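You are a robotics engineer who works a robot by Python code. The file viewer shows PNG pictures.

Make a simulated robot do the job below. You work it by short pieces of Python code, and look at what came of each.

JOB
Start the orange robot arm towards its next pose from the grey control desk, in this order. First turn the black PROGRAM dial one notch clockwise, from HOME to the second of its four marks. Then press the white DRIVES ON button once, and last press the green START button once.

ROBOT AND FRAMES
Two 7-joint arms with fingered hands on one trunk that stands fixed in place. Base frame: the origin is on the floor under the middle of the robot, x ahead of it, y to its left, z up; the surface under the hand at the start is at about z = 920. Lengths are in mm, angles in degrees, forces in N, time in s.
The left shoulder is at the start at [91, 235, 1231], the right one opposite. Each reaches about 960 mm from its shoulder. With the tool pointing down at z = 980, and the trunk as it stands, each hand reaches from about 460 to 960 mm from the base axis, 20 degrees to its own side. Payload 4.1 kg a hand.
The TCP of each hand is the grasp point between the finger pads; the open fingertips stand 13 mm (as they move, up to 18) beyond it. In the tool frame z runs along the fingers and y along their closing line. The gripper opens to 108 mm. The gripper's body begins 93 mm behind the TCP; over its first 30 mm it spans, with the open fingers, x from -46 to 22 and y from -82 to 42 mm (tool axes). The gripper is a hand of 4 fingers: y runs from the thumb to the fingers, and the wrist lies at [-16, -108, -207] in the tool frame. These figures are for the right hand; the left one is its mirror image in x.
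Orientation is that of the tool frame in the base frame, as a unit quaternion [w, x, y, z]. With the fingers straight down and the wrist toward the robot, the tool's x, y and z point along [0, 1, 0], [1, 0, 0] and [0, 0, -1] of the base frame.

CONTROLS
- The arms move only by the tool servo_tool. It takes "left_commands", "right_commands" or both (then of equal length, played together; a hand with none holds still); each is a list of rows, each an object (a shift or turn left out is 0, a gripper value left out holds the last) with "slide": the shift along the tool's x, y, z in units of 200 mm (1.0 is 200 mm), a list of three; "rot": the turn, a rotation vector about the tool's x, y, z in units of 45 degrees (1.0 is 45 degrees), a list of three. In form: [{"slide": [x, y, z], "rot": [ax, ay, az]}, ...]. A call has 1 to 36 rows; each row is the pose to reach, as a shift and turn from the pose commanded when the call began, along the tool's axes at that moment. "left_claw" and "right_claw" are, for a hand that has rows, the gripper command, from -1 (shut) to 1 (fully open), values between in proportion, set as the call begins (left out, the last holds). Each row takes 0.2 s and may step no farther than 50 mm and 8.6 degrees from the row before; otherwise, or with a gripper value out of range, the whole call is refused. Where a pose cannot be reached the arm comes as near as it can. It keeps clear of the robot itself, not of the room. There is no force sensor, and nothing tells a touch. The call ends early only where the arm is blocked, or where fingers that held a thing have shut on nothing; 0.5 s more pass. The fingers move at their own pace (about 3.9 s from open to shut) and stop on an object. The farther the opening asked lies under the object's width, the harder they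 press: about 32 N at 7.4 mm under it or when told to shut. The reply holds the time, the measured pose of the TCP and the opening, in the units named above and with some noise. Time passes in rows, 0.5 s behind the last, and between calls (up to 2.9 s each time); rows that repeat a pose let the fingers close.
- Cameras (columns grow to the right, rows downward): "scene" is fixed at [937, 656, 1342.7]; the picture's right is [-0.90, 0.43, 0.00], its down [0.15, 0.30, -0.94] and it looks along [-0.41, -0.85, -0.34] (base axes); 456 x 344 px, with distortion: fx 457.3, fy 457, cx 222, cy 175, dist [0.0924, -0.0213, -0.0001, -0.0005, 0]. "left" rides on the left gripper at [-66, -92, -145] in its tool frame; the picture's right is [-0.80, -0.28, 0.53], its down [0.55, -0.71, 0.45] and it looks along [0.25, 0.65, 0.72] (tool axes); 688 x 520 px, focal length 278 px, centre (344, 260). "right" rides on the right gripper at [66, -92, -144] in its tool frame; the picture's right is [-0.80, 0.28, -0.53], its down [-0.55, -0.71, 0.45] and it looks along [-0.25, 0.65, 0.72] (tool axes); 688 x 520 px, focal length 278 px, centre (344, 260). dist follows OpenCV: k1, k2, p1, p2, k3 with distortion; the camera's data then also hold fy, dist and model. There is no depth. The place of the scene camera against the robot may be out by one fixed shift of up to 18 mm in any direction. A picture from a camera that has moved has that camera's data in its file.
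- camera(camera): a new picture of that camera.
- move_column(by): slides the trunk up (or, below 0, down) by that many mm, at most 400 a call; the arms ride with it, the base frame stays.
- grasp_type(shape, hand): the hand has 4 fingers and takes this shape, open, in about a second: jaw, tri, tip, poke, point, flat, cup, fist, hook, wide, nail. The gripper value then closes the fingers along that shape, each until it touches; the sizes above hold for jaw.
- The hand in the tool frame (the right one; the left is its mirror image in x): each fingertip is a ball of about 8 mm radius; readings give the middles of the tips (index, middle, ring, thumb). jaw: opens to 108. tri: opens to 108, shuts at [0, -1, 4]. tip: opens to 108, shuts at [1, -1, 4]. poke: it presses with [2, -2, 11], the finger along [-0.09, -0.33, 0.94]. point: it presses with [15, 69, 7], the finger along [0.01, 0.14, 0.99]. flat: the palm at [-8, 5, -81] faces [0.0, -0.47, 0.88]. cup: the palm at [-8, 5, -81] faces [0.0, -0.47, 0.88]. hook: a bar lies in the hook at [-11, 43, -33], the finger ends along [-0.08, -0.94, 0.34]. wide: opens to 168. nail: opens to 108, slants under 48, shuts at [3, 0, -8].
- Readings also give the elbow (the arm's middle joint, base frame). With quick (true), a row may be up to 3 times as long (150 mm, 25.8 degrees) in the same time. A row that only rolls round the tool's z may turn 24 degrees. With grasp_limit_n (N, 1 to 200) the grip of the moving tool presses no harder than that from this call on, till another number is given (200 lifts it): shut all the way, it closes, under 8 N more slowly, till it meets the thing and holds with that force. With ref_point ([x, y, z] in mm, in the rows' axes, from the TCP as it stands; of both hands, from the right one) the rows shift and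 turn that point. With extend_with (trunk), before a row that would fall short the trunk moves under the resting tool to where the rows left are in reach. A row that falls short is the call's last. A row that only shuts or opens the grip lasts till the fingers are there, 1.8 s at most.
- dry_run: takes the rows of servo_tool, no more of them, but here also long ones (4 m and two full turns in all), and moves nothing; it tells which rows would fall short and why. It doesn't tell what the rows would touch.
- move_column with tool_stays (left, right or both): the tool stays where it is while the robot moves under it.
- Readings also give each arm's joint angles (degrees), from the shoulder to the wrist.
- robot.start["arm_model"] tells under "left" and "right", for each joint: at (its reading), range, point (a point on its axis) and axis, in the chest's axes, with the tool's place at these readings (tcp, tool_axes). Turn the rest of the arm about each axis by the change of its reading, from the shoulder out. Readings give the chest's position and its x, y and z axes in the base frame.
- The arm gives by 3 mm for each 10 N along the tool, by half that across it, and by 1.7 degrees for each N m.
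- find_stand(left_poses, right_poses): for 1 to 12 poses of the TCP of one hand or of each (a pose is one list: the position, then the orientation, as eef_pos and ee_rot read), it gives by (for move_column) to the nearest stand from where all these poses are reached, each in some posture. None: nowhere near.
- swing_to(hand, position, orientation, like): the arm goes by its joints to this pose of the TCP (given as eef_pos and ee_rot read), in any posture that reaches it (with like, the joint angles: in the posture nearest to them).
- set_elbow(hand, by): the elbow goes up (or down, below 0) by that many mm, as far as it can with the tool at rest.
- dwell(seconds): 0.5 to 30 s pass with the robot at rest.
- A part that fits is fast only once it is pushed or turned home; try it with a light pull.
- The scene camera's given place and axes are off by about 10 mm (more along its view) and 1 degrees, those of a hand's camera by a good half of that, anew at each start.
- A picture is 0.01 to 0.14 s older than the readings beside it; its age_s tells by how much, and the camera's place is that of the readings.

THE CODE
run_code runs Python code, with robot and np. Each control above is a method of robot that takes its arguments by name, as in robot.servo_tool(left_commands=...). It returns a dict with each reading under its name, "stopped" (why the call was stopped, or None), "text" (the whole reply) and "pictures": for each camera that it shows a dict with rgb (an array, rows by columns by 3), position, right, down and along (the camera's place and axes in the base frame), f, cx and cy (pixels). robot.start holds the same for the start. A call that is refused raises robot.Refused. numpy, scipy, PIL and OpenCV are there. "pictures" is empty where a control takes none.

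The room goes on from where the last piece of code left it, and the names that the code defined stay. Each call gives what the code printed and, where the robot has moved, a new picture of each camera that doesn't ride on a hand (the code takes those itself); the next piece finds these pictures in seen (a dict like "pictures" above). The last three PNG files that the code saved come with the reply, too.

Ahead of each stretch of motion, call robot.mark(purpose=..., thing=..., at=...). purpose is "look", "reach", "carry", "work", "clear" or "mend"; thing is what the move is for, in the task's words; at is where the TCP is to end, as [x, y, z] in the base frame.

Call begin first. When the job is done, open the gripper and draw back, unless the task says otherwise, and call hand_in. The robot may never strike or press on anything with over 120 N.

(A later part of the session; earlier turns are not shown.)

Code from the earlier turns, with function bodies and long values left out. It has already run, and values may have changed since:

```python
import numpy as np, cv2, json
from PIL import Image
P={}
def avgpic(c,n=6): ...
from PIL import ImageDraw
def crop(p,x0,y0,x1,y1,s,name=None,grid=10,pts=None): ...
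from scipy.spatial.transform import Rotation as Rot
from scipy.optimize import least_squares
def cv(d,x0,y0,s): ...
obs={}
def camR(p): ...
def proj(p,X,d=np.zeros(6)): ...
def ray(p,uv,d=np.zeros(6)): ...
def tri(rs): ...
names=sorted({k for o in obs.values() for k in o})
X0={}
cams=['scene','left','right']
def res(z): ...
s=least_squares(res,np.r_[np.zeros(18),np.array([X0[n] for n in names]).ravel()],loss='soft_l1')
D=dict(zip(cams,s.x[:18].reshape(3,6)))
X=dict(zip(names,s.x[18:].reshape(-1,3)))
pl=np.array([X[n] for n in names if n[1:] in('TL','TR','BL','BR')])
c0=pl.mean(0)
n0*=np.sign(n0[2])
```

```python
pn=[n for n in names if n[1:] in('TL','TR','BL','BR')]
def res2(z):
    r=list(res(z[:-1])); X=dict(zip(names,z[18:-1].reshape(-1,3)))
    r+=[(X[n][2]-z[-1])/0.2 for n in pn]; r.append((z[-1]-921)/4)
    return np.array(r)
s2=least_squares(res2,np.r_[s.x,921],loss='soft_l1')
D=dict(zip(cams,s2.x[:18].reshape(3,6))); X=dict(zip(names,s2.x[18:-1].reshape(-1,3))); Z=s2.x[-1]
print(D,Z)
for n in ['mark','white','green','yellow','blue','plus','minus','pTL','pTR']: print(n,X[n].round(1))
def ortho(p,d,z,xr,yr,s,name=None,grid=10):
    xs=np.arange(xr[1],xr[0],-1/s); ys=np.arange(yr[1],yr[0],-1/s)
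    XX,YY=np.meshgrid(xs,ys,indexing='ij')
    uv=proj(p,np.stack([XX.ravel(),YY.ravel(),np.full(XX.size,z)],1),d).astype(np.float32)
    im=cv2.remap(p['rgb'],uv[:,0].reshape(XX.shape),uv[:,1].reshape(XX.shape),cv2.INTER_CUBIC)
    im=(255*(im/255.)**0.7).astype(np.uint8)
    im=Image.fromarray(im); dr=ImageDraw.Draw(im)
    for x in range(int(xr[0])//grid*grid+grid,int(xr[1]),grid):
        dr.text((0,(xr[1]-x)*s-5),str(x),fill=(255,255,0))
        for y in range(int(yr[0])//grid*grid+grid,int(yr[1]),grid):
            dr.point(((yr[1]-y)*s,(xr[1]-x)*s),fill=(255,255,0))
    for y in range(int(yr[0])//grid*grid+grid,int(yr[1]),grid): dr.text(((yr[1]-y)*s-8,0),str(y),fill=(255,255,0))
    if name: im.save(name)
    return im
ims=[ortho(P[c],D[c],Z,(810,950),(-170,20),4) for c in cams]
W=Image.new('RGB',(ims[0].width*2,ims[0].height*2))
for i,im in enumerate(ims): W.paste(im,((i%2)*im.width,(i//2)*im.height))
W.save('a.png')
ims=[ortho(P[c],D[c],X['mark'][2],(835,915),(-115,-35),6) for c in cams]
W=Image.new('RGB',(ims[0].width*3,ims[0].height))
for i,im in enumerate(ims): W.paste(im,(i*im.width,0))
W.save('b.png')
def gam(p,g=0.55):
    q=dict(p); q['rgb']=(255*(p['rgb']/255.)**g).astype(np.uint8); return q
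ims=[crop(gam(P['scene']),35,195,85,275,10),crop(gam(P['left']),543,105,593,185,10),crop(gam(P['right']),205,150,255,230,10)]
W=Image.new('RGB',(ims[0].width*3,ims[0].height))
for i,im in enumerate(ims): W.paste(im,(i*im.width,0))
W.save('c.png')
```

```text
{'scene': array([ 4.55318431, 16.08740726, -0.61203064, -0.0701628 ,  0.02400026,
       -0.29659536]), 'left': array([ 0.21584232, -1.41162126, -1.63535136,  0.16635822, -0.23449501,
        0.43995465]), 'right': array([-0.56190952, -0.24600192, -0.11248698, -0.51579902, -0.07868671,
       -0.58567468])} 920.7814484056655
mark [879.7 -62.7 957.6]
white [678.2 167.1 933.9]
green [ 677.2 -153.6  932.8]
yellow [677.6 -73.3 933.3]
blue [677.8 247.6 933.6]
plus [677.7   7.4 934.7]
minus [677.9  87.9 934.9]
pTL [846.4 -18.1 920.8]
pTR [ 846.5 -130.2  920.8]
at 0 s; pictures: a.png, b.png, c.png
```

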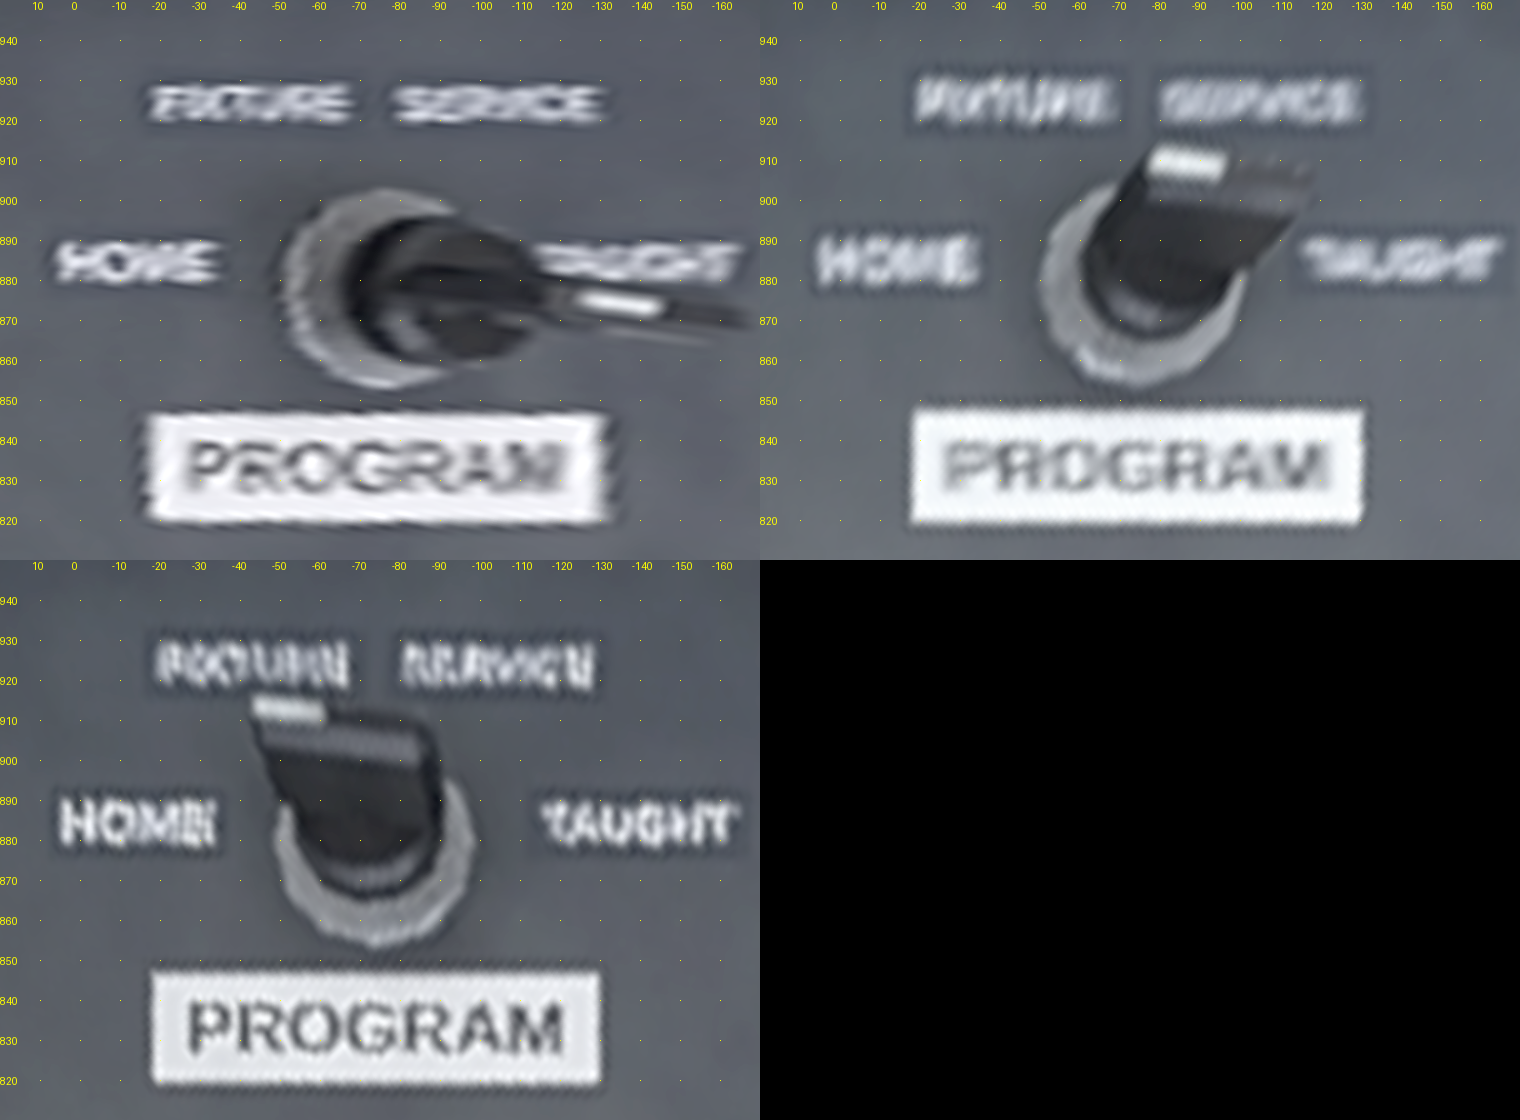

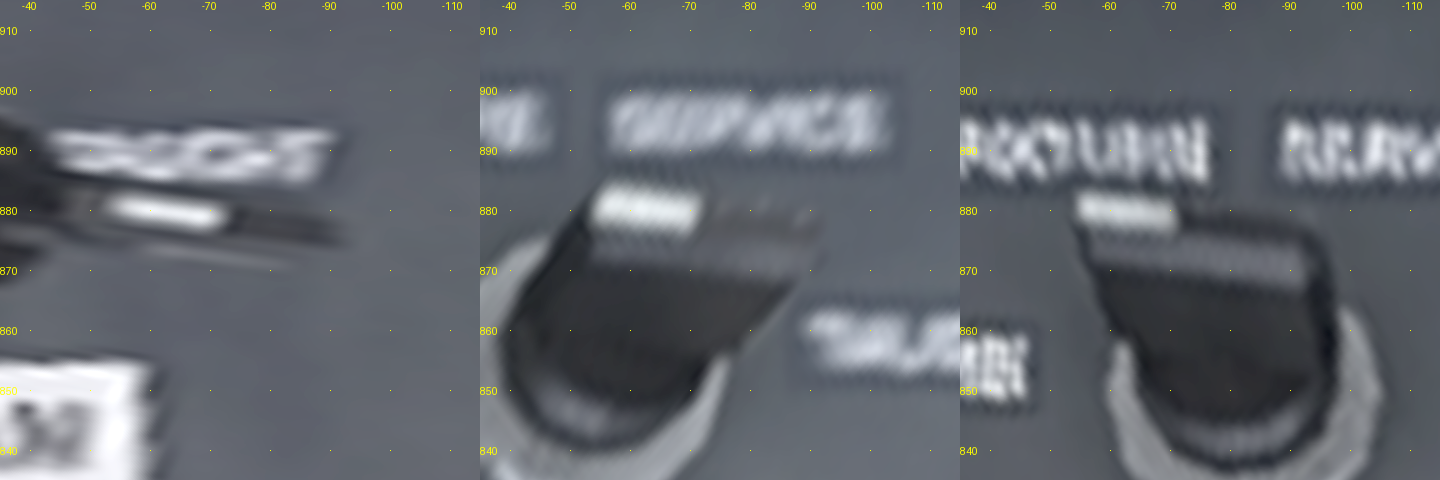

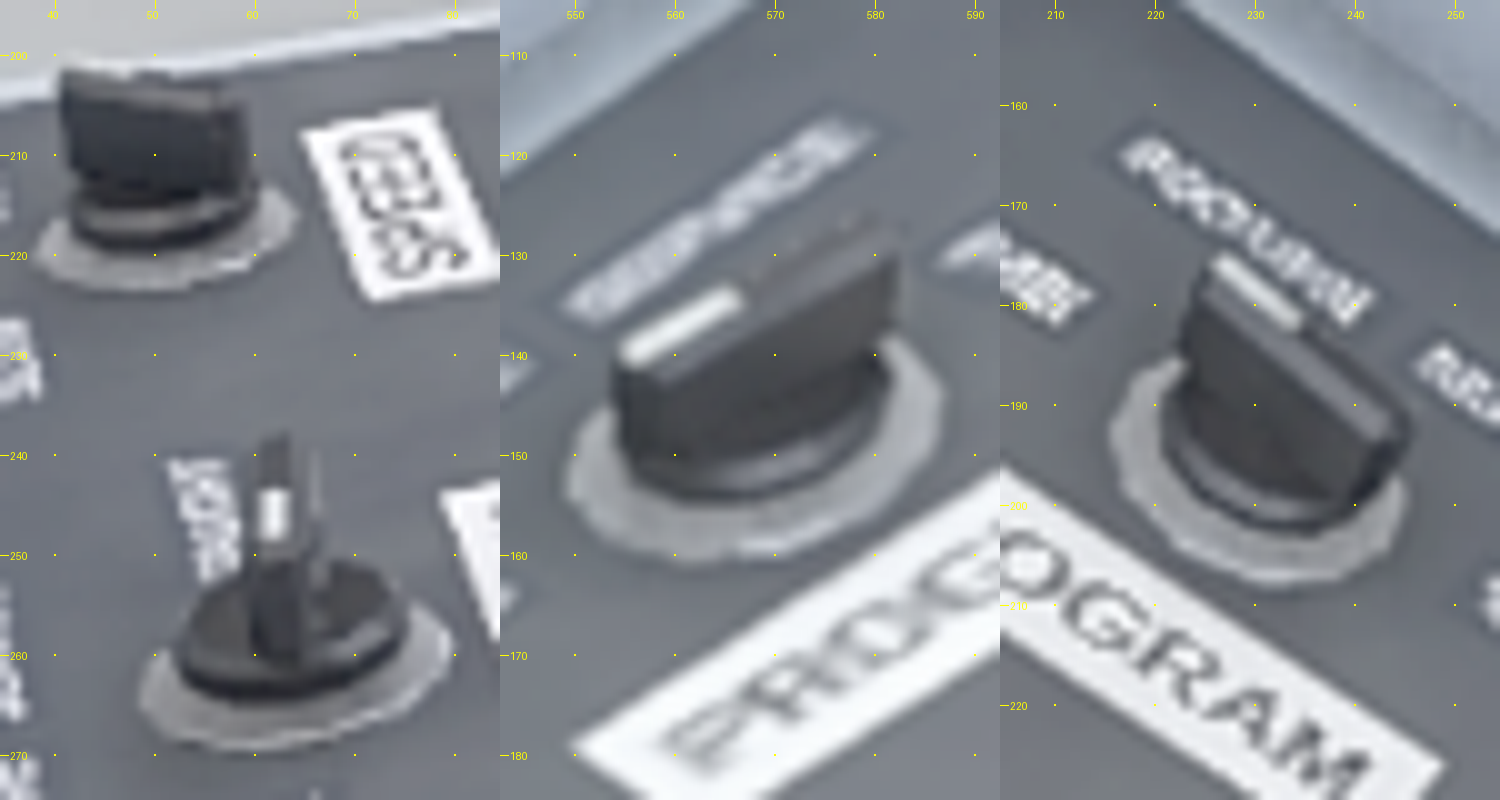

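```python
for nm,l,r_ in [('dispBR',(528.75,76.5),(280.3,135)),('dispTR',(527.5,41),(293.3,107))]:
    print(nm,tri([ray(P['left'],l,D['left']),ray(P['right'],r_,D['right'])]))
def line_y(l,r_):
    # edge along y: intersect the rays in the x-z plane
    (c1,v1),(c2,v2)=l,r_
    t=np.linalg.solve(np.array([[v1[0],-v2[0]],[v1[2],-v2[2]]]),[c2[0]-c1[0],c2[2]-c1[2]]); return c1+t[0]*v1
def onz(p,uv,d,z):
    c,v=ray(p,uv,d); return c+v*(z-c[2])/v[2]
print('plate back edge',onz(P['right'],(250,168),D['right'],Z), onz(P['scene'],(9,290),D['scene'],Z))
Rdown=np.array([[0,1,0],[1,0,0],[0,0,-1.]]).T
def Rz(a): return Rot.from_euler('z',a,degrees=True).as_matrix()
def ori(yaw,tilt=0,pitch=0): return Rz(yaw)@Rdown@Rot.from_euler('y',tilt,degrees=True).as_matrix()@Rot.from_euler('x',-pitch,degrees=True).as_matrix()
def q2R(q): return Rot.from_quat([q[1],q[2],q[3],q[0]]).as_matrix()
def R2q(R): q=Rot.from_matrix(R).as_quat(); return [q[3],q[0],q[1],q[2]]
cmd={'right':(np.array(robot.start['right_eef_pos']),q2R(robot.start['right_ee_rot'])),'left':(np.array(robot.start['left_eef_pos']),q2R(robot.start['left_ee_rot']))}
def rows(poses,hand='right'):
    p0,R0=cmd[hand]
    return [{'slide':[float(a) for a in R0.T@(p-p0)/200],'rot':[float(a) for a in Rot.from_matrix(R0.T@R).as_rotvec(degrees=True)/45]} for p,R in poses]
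C=np.array([878,-74,950.])
for tilt,pitch in [(0,0),(10,0),(15,0),(20,0),(15,5),(25,0)]:
    print(tilt,pitch,'wrist',(C+ori(-7.5,tilt,pitch)@[-16,-108,-207]).round(),(C+ori(-67,tilt,pitch)@[-16,-108,-207]).round())
    ps=[(C+[0,0,55],ori(-7.5,tilt,pitch))]+[(C,ori(a,tilt,pitch)) for a in (-7.5,-20,-35,-50,-57,-62.5,-67,-72)]+[(C+[0,0,50],ori(-62.5,tilt,pitch))]
    print(robot.dry_run(right_commands=rows(ps))['text'])
```

```text
dispBR (array([ 976.13693355,  -84.45376909, 1020.06633672]), [np.float64(0.013017232101494422), np.float64(0.01301723210164416)])
dispTR (array([ 973.38024822,  -84.22314078, 1079.97283464]), [np.float64(0.09461834274500279), np.float64(0.09461834274477031)])
plate back edge [965.95418334 -62.4225613  920.78144841] [963.2304745  -25.64141142 920.78144841]
0 0 wrist [ 769.  -76. 1157.] [ 821.   19. 1157.]
right hand would fall short: row 5, 6, 7, 8, 9, 10 (row 5: the arm is stretched; short by 1.0 mm and 11.0 degrees; no clear posture reaches the last pose from here; it does with the tool turned by [14.0, -27.0, 0.0] degrees about the base axes; with extend_with the robot looks for a place from which the rows are in reach)
right fingertips at the last pose, as now bent (base frame): [[915.0, -124.0, 998.0], [898.0, -133.0, 998.0], [882.0, -142.0, 1002.0], [844.0, -23.0, 1000.0]]
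10 0 wrist [ 764. -111. 1151.] [ 788.    5. 1151.]
right hand would fall short: row 7, 8, 9, 10 (row 7: the arm is stretched; short by 1.0 mm and 4.0 degrees; another posture of the arm reaches the last pose; with extend_with the robot looks for a place from which the rows are in reach)
right fingertips at the last pose, as now bent (base frame): [[915.0, -123.0, 1000.0], [899.0, -133.0, 997.0], [883.0, -141.0, 997.0], [844.0, -23.0, 999.0]]
15 0 wrist [ 762. -128. 1146.] [ 772.   -2. 1146.]
right hand would fall short: row 9 (row 9: the arm is stretched; short by 1.0 mm and 4.0 degrees; another posture of the arm reaches the last pose; with extend_with the robot looks for a place from which the rows are in reach)
right fingertips at the last pose, as now bent (base frame): [[915.0, -123.0, 1001.0], [899.0, -133.0, 996.0], [883.0, -141.0, 995.0], [845.0, -22.0, 998.0]]
20 0 wrist [ 760. -145. 1139.] [ 757.   -8. 1139.]
every row is in reach
right fingertips at the last pose, as now bent (base frame): [[915.0, -123.0, 1002.0], [900.0, -132.0, 995.0], [884.0, -141.0, 993.0], [845.0, -22.0, 998.0]]
15 5 wrist [ 745. -123. 1136.] [ 768.   16. 1136.]
right hand would fall short: row 9 (row 9: the arm is stretched; short by 1.0 mm and 5.0 degrees; another posture of the arm reaches the last pose; with extend_with the robot looks for a place from which the rows are in reach)
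right fingertips at the last pose, as now bent (base frame): [[914.0, -124.0, 1006.0], [898.0, -133.0, 1001.0], [882.0, -142.0, 1000.0], [846.0, -22.0, 993.0]]
25 0 wrist [ 758. -161. 1131.] [ 742.  -14. 1131.]
every row is in reach
right fingertips at the last pose, as now bent (base frame): [[915.0, -123.0, 1003.0], [900.0, -132.0, 994.0], [884.0, -140.0, 990.0], [845.0, -22.0, 997.0]]
at 0 s; pictures: scene
```

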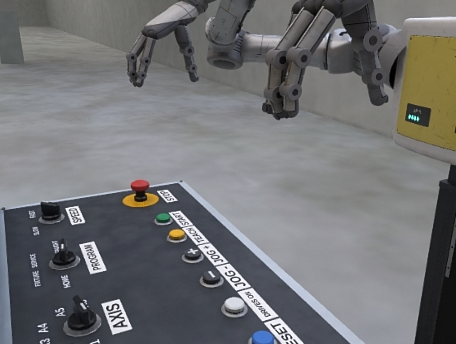

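```python
def seg(a,b,n,ease=True):
    (p0,R0),(p1,R1)=a,b; rv=Rot.from_matrix(R0.T@R1).as_rotvec(); out=[]
    for i in range(1,n+1):
        t=i/n; u=t*t*(3-2*t) if ease else t
        out.append((p0+(p1-p0)*u,R0@Rot.from_rotvec(rv*u).as_matrix()))
    return out
def show(r,hand='right'):
    print('t',r['t'],'stopped',r['stopped'])
    for k in ['eef_pos','ee_rot','width','shape','fingertips','joint angles','elbow']: print(' ',k,r[f'{hand}_{k}'])
    p,R=cmd[hand]; print('  err',(np.array(r[hand+'_eef_pos'])-p).round(1),Rot.from_matrix(q2R(r[hand+'_ee_rot'])@R.T).as_rotvec(degrees=True).round(2),'chest',r['chest position'])
def go(poses,hand='right',claw=None,**kw):
    a={hand+'_commands':rows(poses,hand)}
    if claw is not None: a[hand+'_claw']=claw
    r=robot.servo_tool(**a,**kw); cmd[hand]=poses[-1]; show(r,hand); return r
pre=(C+[0,0,42],ori(-7.5,20))
path=seg(cmd['right'],pre,13)
t=robot.dry_run(right_commands=rows(path))['text']; print(t)
assert 'every row is in reach' in t
robot.mark(purpose='reach',thing='black PROGRAM dial',at=C.tolist())
r=robot.grasp_type(shape='tri',hand='right'); show(r)
r=go(path,claw=-0.26)
print(r['text'])
Q={c:avgpic(c,3) for c in cams}
Image.fromarray(Q['right']['rgb']).resize((1376,1040),Image.LANCZOS).save('a.png')
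Image.fromarray(Q['left']['rgb']).resize((1376,1040),Image.LANCZOS).save('b.png')
crop(gam(Q['scene'],.7),0,140,160,300,6,'c.png')
```

```text
every row is in reach
right fingertips at the last pose, as now bent (base frame): [[940.0, -72.0, 994.0], [939.0, -90.0, 987.0], [936.0, -108.0, 985.0], [817.0, -72.0, 990.0]]
t 0.9 stopped None
  eef_pos [629.3, -239.5, 1192.3]
  ee_rot [-0.001, 0.707, 0.707, -0.002]
  width 105.5
  shape tri
  fingertips [[10.0, 61.5, 4.1], [-9.9, 61.5, 4.5], [-27.1, -7.1, -56.2], [-6.3, -60.8, 2.5]]
  joint angles [68.5, 63.0, -36.5, 121.9, 66.8, -99.5, 64.0]
  elbow [360.8, -506.8, 1232.3]
  err [ 0.  -0.2  0.2] [-0.08  0.08  0.  ] chest [4.8, 0.7, 1216.5]
t 4.6 stopped None
  eef_pos [880.0, -71.9, 994.3]
  ee_rot [-0.113, 0.741, 0.649, 0.131]
  width 39.3
  shape tri
  fingertips [[10.7, 27.5, 4.0], [-10.0, 27.6, 3.7], [-27.8, -7.1, -59.5], [-1.4, -28.1, 3.8]]
  joint angles [69.4, 25.8, -49.9, 62.7, 46.3, -61.3, 61.0]
  elbow [452.9, -301.3, 1129.0]
  err [2.  2.1 2.3] [-0.1  -0.14 -0.1 ] chest [5.3, 0.9, 1214.9]
t: 4.6
left_eef_pos: [635.1, 282.7, 1238.2]
left_ee_rot: [-0.001, 0.707, 0.707, -0.001]
left_width: 107.5
left_shape: jaw
left_fingertips: [[-9.4, 60.9, 3.6], [10.1, 61.3, 4.7], [27.5, 61.7, 0.2], [6.9, -60.9, 2.5]]
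left_joint angles: [72.4, 68.9, -35.4, 117.0, 73.3, -97.8, 58.0]
left_elbow: [337.1, 525.3, 1265.2]
right_eef_pos: [880.0, -71.9, 994.3]
right_ee_rot: [-0.113, 0.741, 0.649, 0.131]
right_width: 39.3
right_shape: tri
right_fingertips: [[10.7, 27.5, 4.0], [-10.0, 27.6, 3.7], [-27.8, -7.1, -59.5], [-1.4, -28.1, 3.8]]
right_joint angles: [69.4, 25.8, -49.9, 62.7, 46.3, -61.3, 61.0]
right_elbow: [452.9, -301.3, 1129.0]
right joints allow a turn about the tool's z of: [50.0, -50.0]
trunk travel left (down, up): [-723.0, 217.0]
chest position: [5.3, 0.9, 1214.9]
chest axes: [[1.0, 0.0, -0.0049], [0.0, 1.0, -0.0009], [0.0049, 0.0009, 1.0]]
at 5 s; pictures: scene, a.png, b.png, c.png
```

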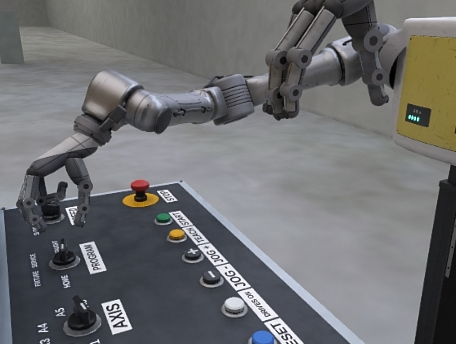

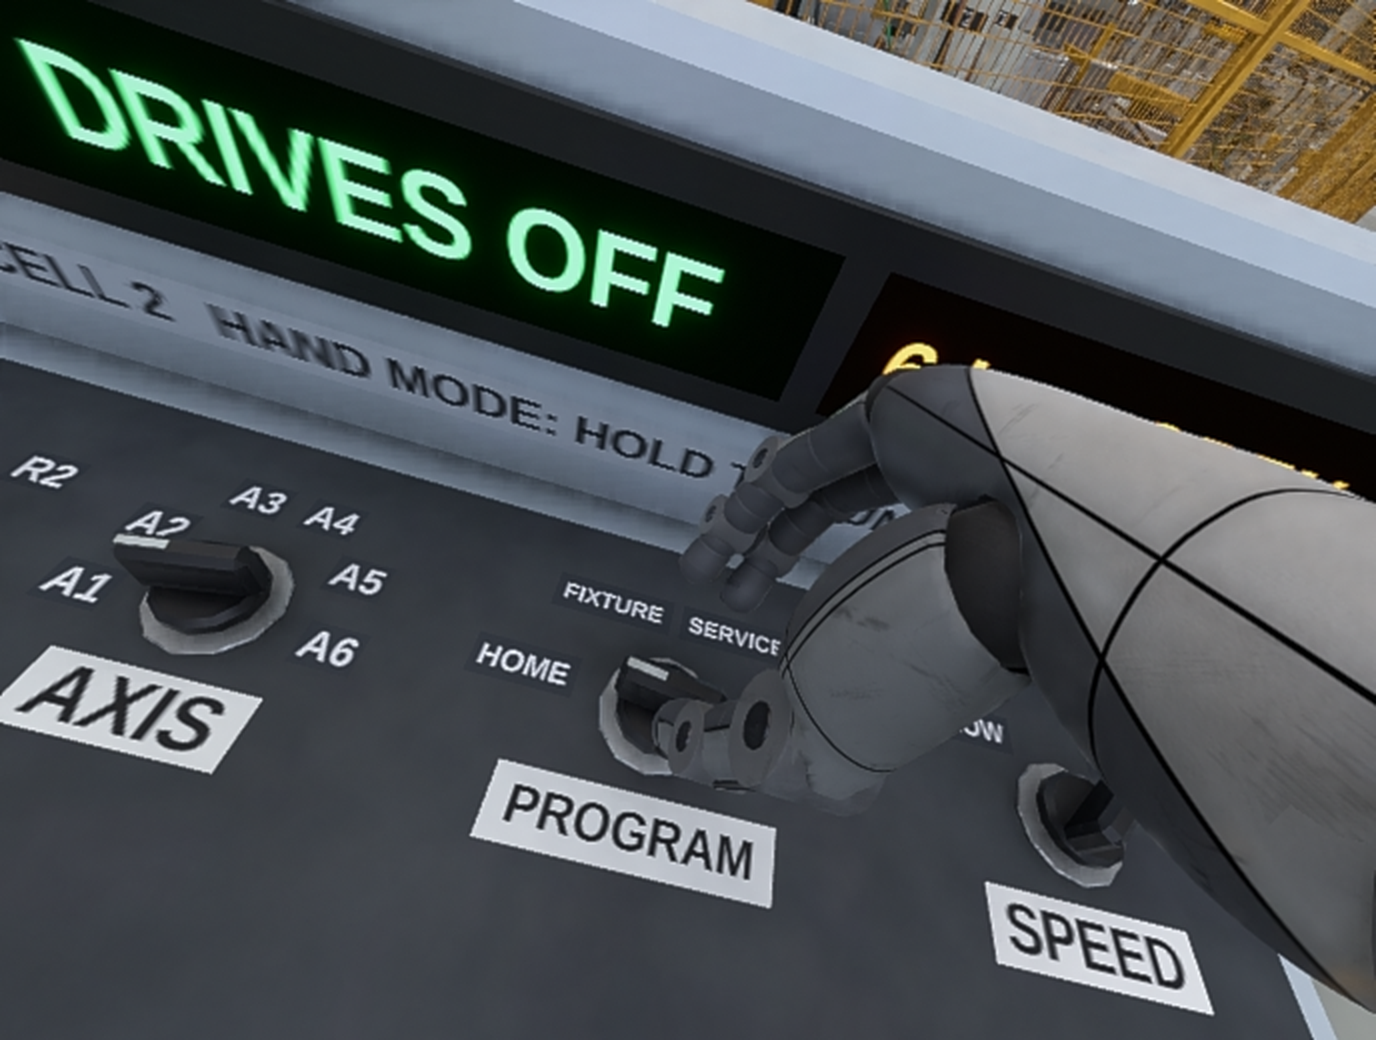

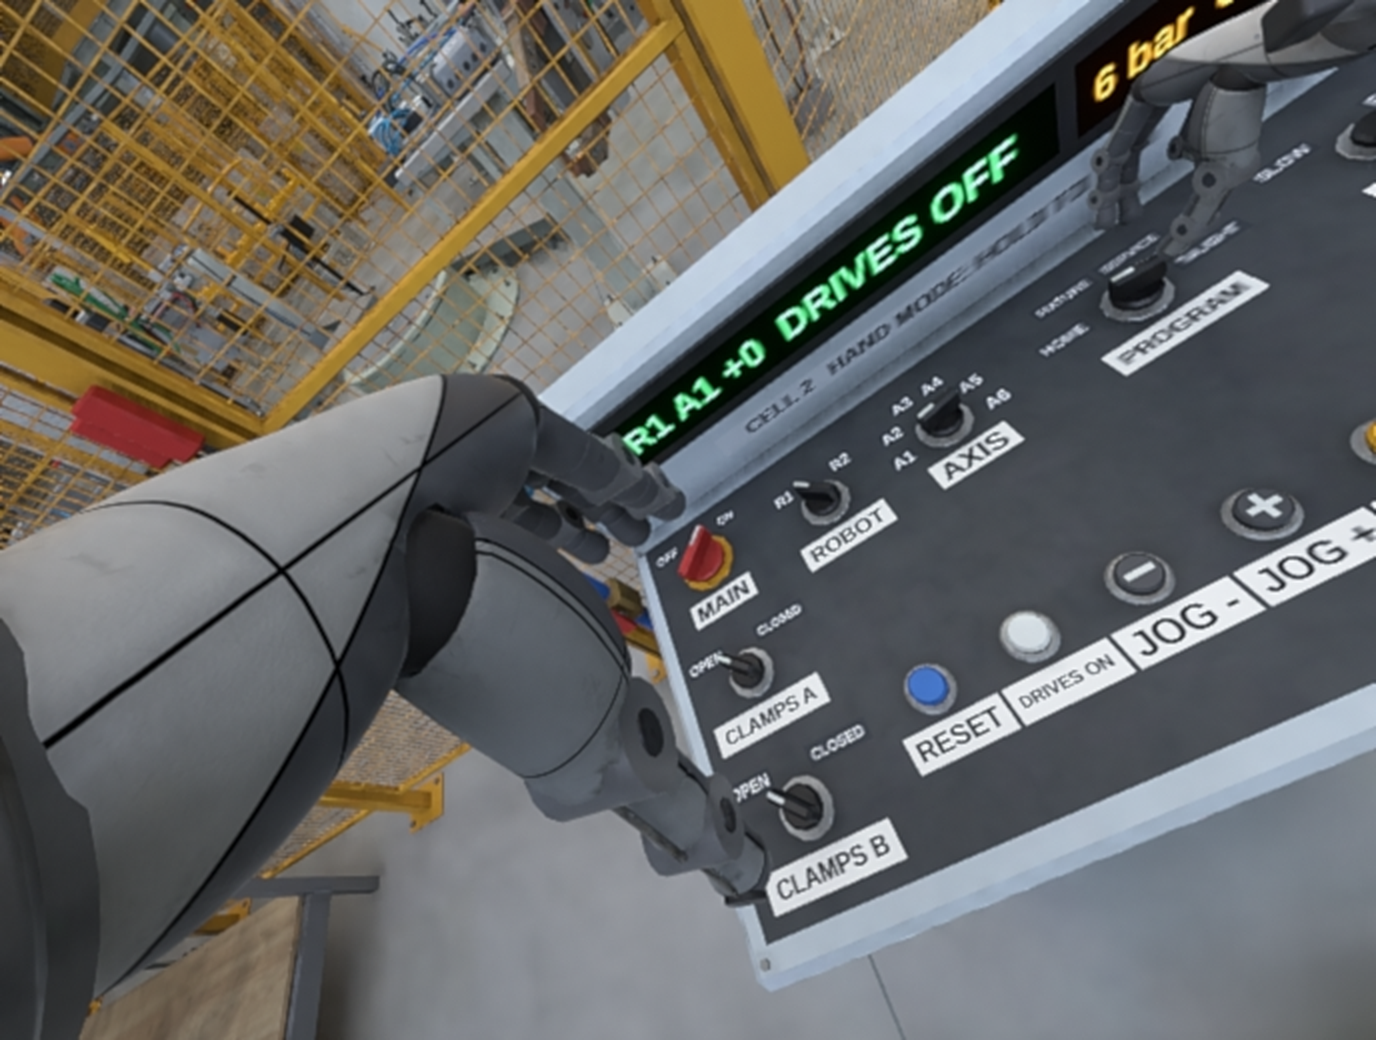

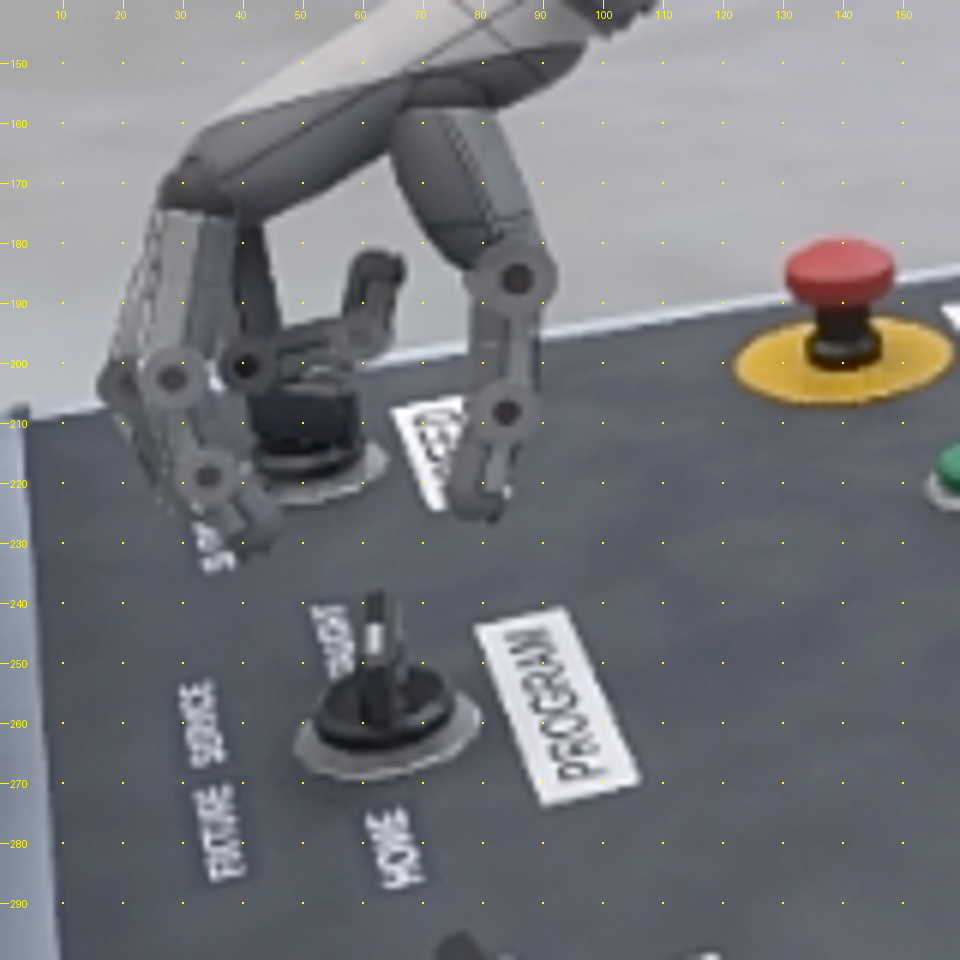

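```python
rr=robot.camera(camera='right'); print(rr['text'][:1500])
print({k:v for k,v in Q['right'].items() if k!='rgb'})
o2=cv(dict(pTL=(499,759),pTR=(776,828),pBR=(772,908),pBL=(470,835),aTL=(50,646),aTR=(263,699),aBR=(213,773),sTL=(985,882),sTR=(1178,931),sBR=(1214,1015),sBL=(1002,964),mark=(648,668)),0,0,2)
for k in o2: print(k,o2[k],proj(Q['right'],X[k],D['right']).round(1),onz(Q['right'],o2[k],D['right'],X[k][2]).round(1),X[k].round(1))
def res3(z):
    r=list(res2(z)); X=dict(zip(names,z[18:-1].reshape(-1,3))); ks=list(o2)
    r+=list(((proj(Q['right'],np.array([X[k] for k in ks]),z[12:18])-np.array([o2[k] for k in ks]))/0.6).ravel())
    return np.array(r)
s3=least_squares(res3,s2.x,loss='soft_l1')
D3=dict(zip(cams,s3.x[:18].reshape(3,6))); X3=dict(zip(names,s3.x[18:-1].reshape(-1,3))); Z3=s3.x[-1]
print(D3,Z3,s3.fun[-24:].round(1))
for n in ['mark','white','green','yellow','blue','plus','minus','pTL','pTR']: print(n,X3[n].round(1))
def tips(r,hand='right'): return np.array(r[hand+'_eef_pos'])+np.array(r[hand+'_fingertips'])@q2R(r[hand+'_ee_rot']).T
T=tips(r); print(T.round(1))
ims=[crop(gam(Q['scene']),25,195,95,275,7,pts=proj(Q['scene'],T,D3['scene'])),crop(gam(Q['left']),535,85,605,165,7,pts=proj(Q['left'],T,D3['left'])),crop(gam(Q['right']),290,255,410,395,4,pts=proj(Q['right'],T,D3['right']))]
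def side(ims,name):
    W=Image.new('RGB',(sum(i.width for i in ims),max(i.height for i in ims))); x=0
    for im in ims: W.paste(im,(x,0)); x+=im.width
    W.save(name)
side(ims,'a.png')
ortho(Q['right'],D3['right'],X3['mark'][2],(835,915),(-115,-35),10,'b.png')
```

```text
taken
{'position': array([ 789.7,  -48.4, 1152.6]), 'right': array([ 0.1583, -0.9604,  0.2293]), 'down': array([-0.7452, -0.2687, -0.6103]), 'along': array([ 0.6477, -0.0743, -0.7582]), 'f': 278.0, 'cx': 344.0, 'cy': 260.0, 'age_s': 0.086}
pTL [249. 379.] [[247.5 376.6]] [845.1 -19.8 920.8] [846.4 -18.1 920.8]
pTR [387.5 413.5] [[387.1 411.5]] [ 845.1 -130.7  920.8] [ 846.5 -130.2  920.8]
pBR [385.5 453.5] [[384.7 451.3]] [ 818.9 -131.   920.8] [ 820.  -130.3  920.8]
pBL [234.5 417. ] [[232.6 415. ]] [819.2 -19.7 920.8] [820.1 -17.9 920.8]
aTL [ 24.5 322.5] [[ 24.6 319.9]] [845.4 143.3 920.8] [847.1 144.7 920.8]
aTR [131. 349.] [[131.4 347.1]] [845.4  68.4 920.8] [846.8  69.  920.8]
aBR [106. 386.] [[105.2 384.3]] [819.4  68.2 920.8] [820.2  69.3 920.8]
sTL [492.  440.5] [[488.8 438.2]] [ 844.5 -220.3  920.8] [ 845.6 -217.7  920.8]
sTR [588.5 465. ] [[592.1 463.9]] [ 844.2 -307.9  920.8] [ 845.7 -311.9  920.8]
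sBR [606.5 507. ] [[605.3 505.4]] [ 818.3 -312.   920.8] [ 819.1 -311.4  920.8]
sBL [500.5 481.5] [[495.  477.7]] [ 818.5 -222.3  920.8] [ 820.  -218.1  920.8]
mark [323.5 333.5] [[322.  332.2]] [879.  -64.  957.6] [879.7 -62.7 957.6]
{'scene': array([ 4.89598566, 15.88385283,  2.42578394, -0.08022883,  0.03895056,
       -0.30266197]), 'left': array([ 1.47321182, -1.12278883, -0.83334955,  0.15346318, -0.2527357 ,
        0.43063428]), 'right': array([-2.93480916, -0.71573021, -0.06512802, -0.53418735,  0.02070065,
       -0.60657232])} 921.5290653811605 [-0.5 -0.4  0.9 -0.   0.6 -0.  -0.7  0.1  0.1 -0.6  0.9  0.1 -0.1  0.5
 -1.1 -0.1  5.2 -0.2  0.2  0.  -2.5 -0.2 -0.2  0.5]
mark [878.4 -61.9 958.2]
white [677.5 166.8 934.6]
green [ 676.6 -152.3  933.6]
yellow [676.9 -72.3 934. ]
blue [677.2 246.9 934.3]
plus [677.1   7.9 935.5]
minus [677.3  88.  935.6]
pTL [845.  -17.7 921.5]
pTR [ 845.  -128.8  921.6]
[[ 908.8  -64.2  994.3]
 [ 906.3  -83.6  987.5]
 [ 866.7 -116.9 1040.7]
 [ 852.2  -68.2  990.2]]
at 5 s; pictures: a.png, b.png
```

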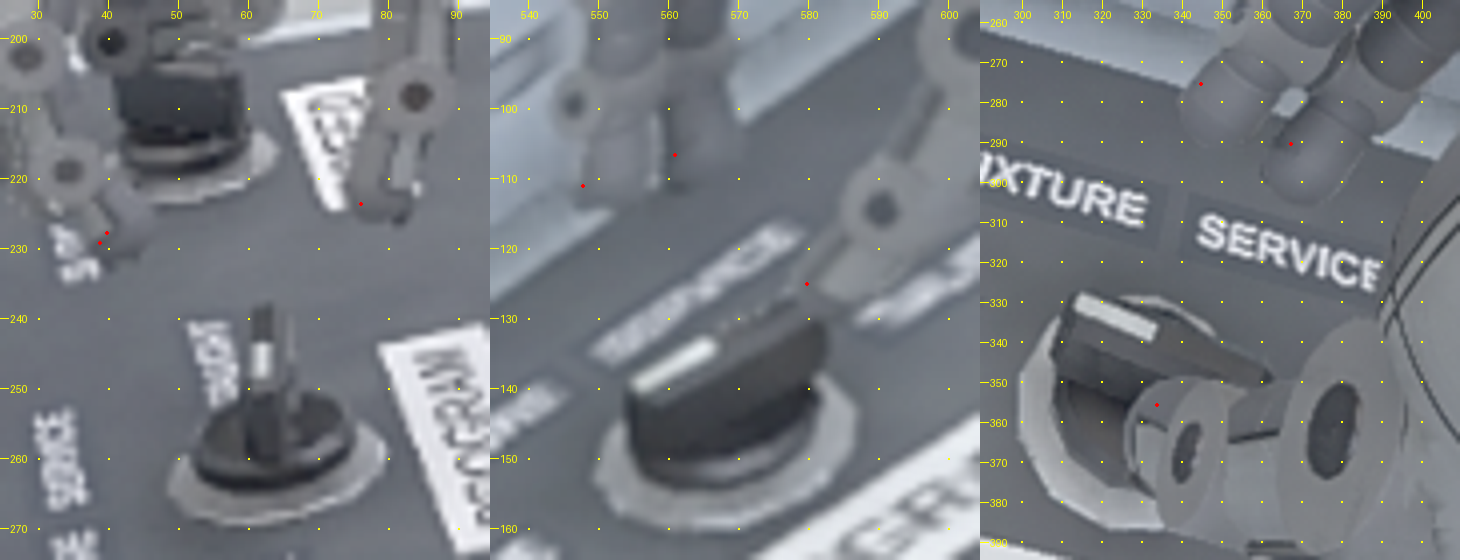

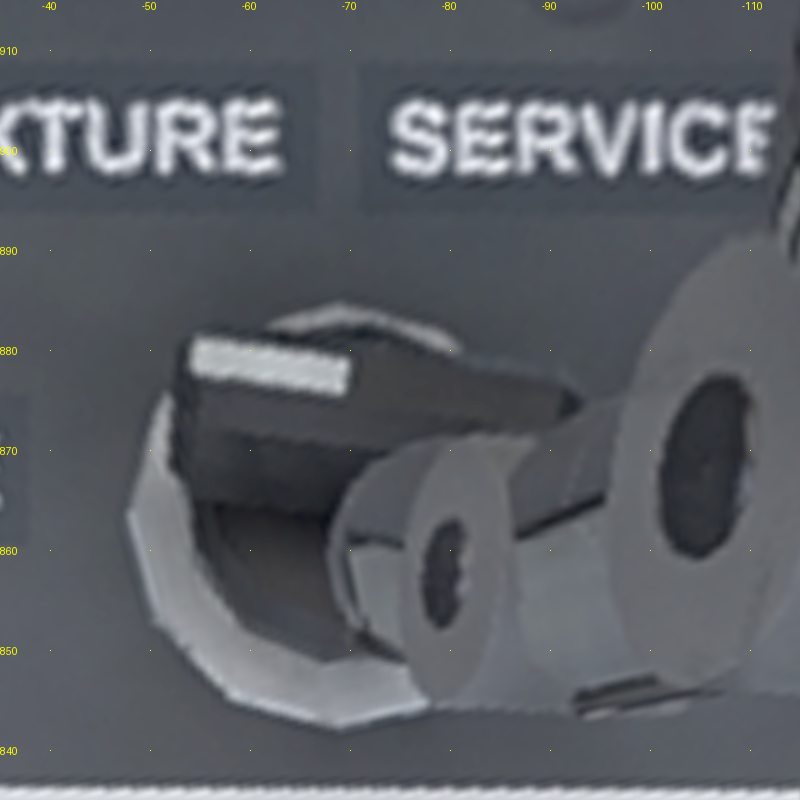

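```python
G=(np.array([878,-72.3,949.]),ori(-7.5,20))
robot.mark(purpose='reach',thing='black PROGRAM dial',at=G[0].tolist())
r=go(seg(cmd['right'],G,4))
assert r['stopped'] is None
r=go([G],claw=-1)
def look(r,name='a.png'):
    global Q
    Q={c:avgpic(c,2) for c in cams}; T=tips(r); print(T.round(1))
    side([crop(gam(Q['scene']),25,205,95,285,7,pts=proj(Q['scene'],T,D3['scene'])),crop(gam(Q['left']),535,95,605,175,7,pts=proj(Q['left'],T,D3['left'])),crop(gam(Q['right']),280,245,400,385,4,pts=proj(Q['right'],T,D3['right']))],name)
look(r)
```

```text
t 5.7 stopped None
  eef_pos [879.3, -71.3, 952.8]
  ee_rot [-0.113, 0.74, 0.65, 0.131]
  width 39.3
  shape tri
  fingertips [[10.7, 27.5, 4.0], [-10.0, 27.6, 3.7], [-27.8, -7.1, -59.5], [-1.4, -28.1, 3.8]]
  joint angles [66.8, 24.0, -50.6, 60.1, 44.3, -57.6, 60.7]
  elbow [452.3, -297.5, 1109.3]
  err [1.3 1.  3.8] [-0.1  -0.16  0.06] chest [5.4, 1.0, 1214.9]
t 8.0 stopped None
  eef_pos [879.0, -72.6, 953.2]
  ee_rot [-0.112, 0.741, 0.649, 0.132]
  width 4.1
  shape tri
  fingertips [[9.2, 9.6, 4.3], [-8.3, 10.0, 3.8], [-27.7, -7.0, -65.2], [1.3, -10.9, 2.2]]
  joint angles [66.8, 24.0, -50.6, 60.2, 44.1, -57.5, 60.8]
  elbow [452.3, -297.5, 1109.3]
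  err [ 1.  -0.3  4.2] [-0.11 -0.3  -0.13] chest [5.8, 0.9, 1214.9]
[[ 889.9  -63.8  952.3]
 [ 888.1  -80.4  946.9]
 [ 865.4 -119.5 1005. ]
 [ 868.5  -69.2  951.5]]
at 8 s; pictures: scene, a.png
```

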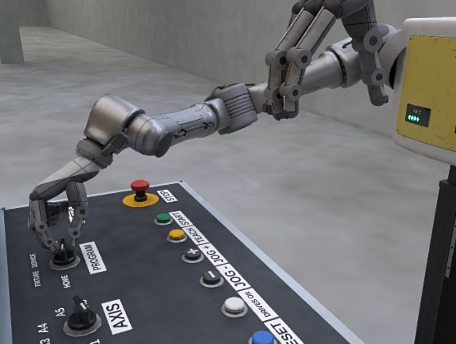

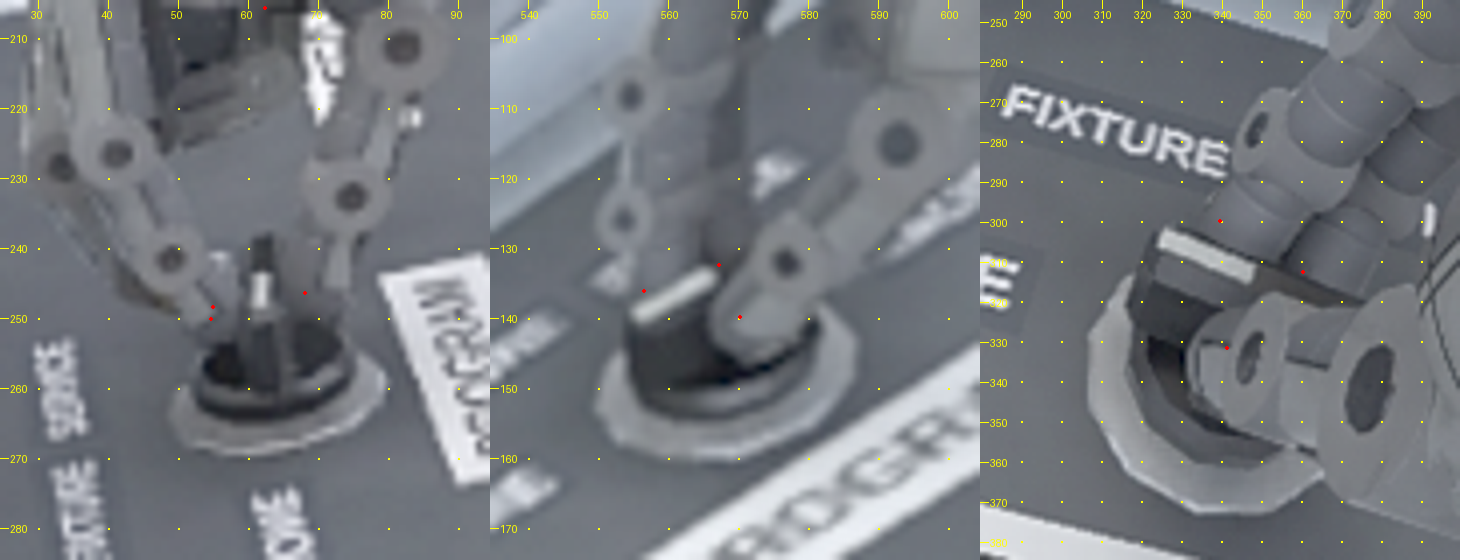

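```python
A=np.array([877.7,-70.3,949.])
def turned(a): return (A+Rz(-a)@(G[0]-A),Rz(-a)@G[1])
n=11
path=[turned(56*(lambda t:t*t*(3-2*t))(i/n)) for i in range(1,n+1)]
t=robot.dry_run(right_commands=rows(path))['text']; print(t)
assert 'every row is in reach' in t
robot.mark(purpose='work',thing='black PROGRAM dial',at=path[-1][0].tolist())
r=go(path)
look(r)
side([ortho(Q[c],D3[c],958.2,(835,915),(-115,-35),6) for c in cams],'b.png')
Image.fromarray(Q['right']['rgb']).resize((1376,1040),Image.LANCZOS).save('c.png')
```

```text
every row is in reach
right fingertips at the last pose, as now bent (base frame): [[890.0, -76.0, 951.0], [876.0, -83.0, 945.0], [831.0, -86.0, 1004.0], [873.0, -61.0, 950.0]]
t 10.7 stopped None
  eef_pos [878.1, -72.0, 952.1]
  ee_rot [-0.038, 0.958, 0.225, 0.171]
  width 3.5
  shape tri
  fingertips [[8.6, 10.4, 4.8], [-8.9, 10.3, 4.1], [-28.2, -4.8, -70.9], [1.3, -10.9, 2.2]]
  joint angles [72.0, 8.1, -51.6, 43.4, 18.3, -84.9, 115.0]
  elbow [450.3, -184.7, 1111.5]
  err [ 1.9 -0.3  3.1] [-0.13 -0.27 -0.11] chest [6.3, 2.2, 1218.0]
[[ 891.4  -77.   950.6]
 [ 876.5  -84.3  945.2]
 [ 830.2  -90.1 1008.9]
 [ 875.   -61.4  950.4]]
at 11 s; pictures: scene, a.png, b.png, c.png
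```

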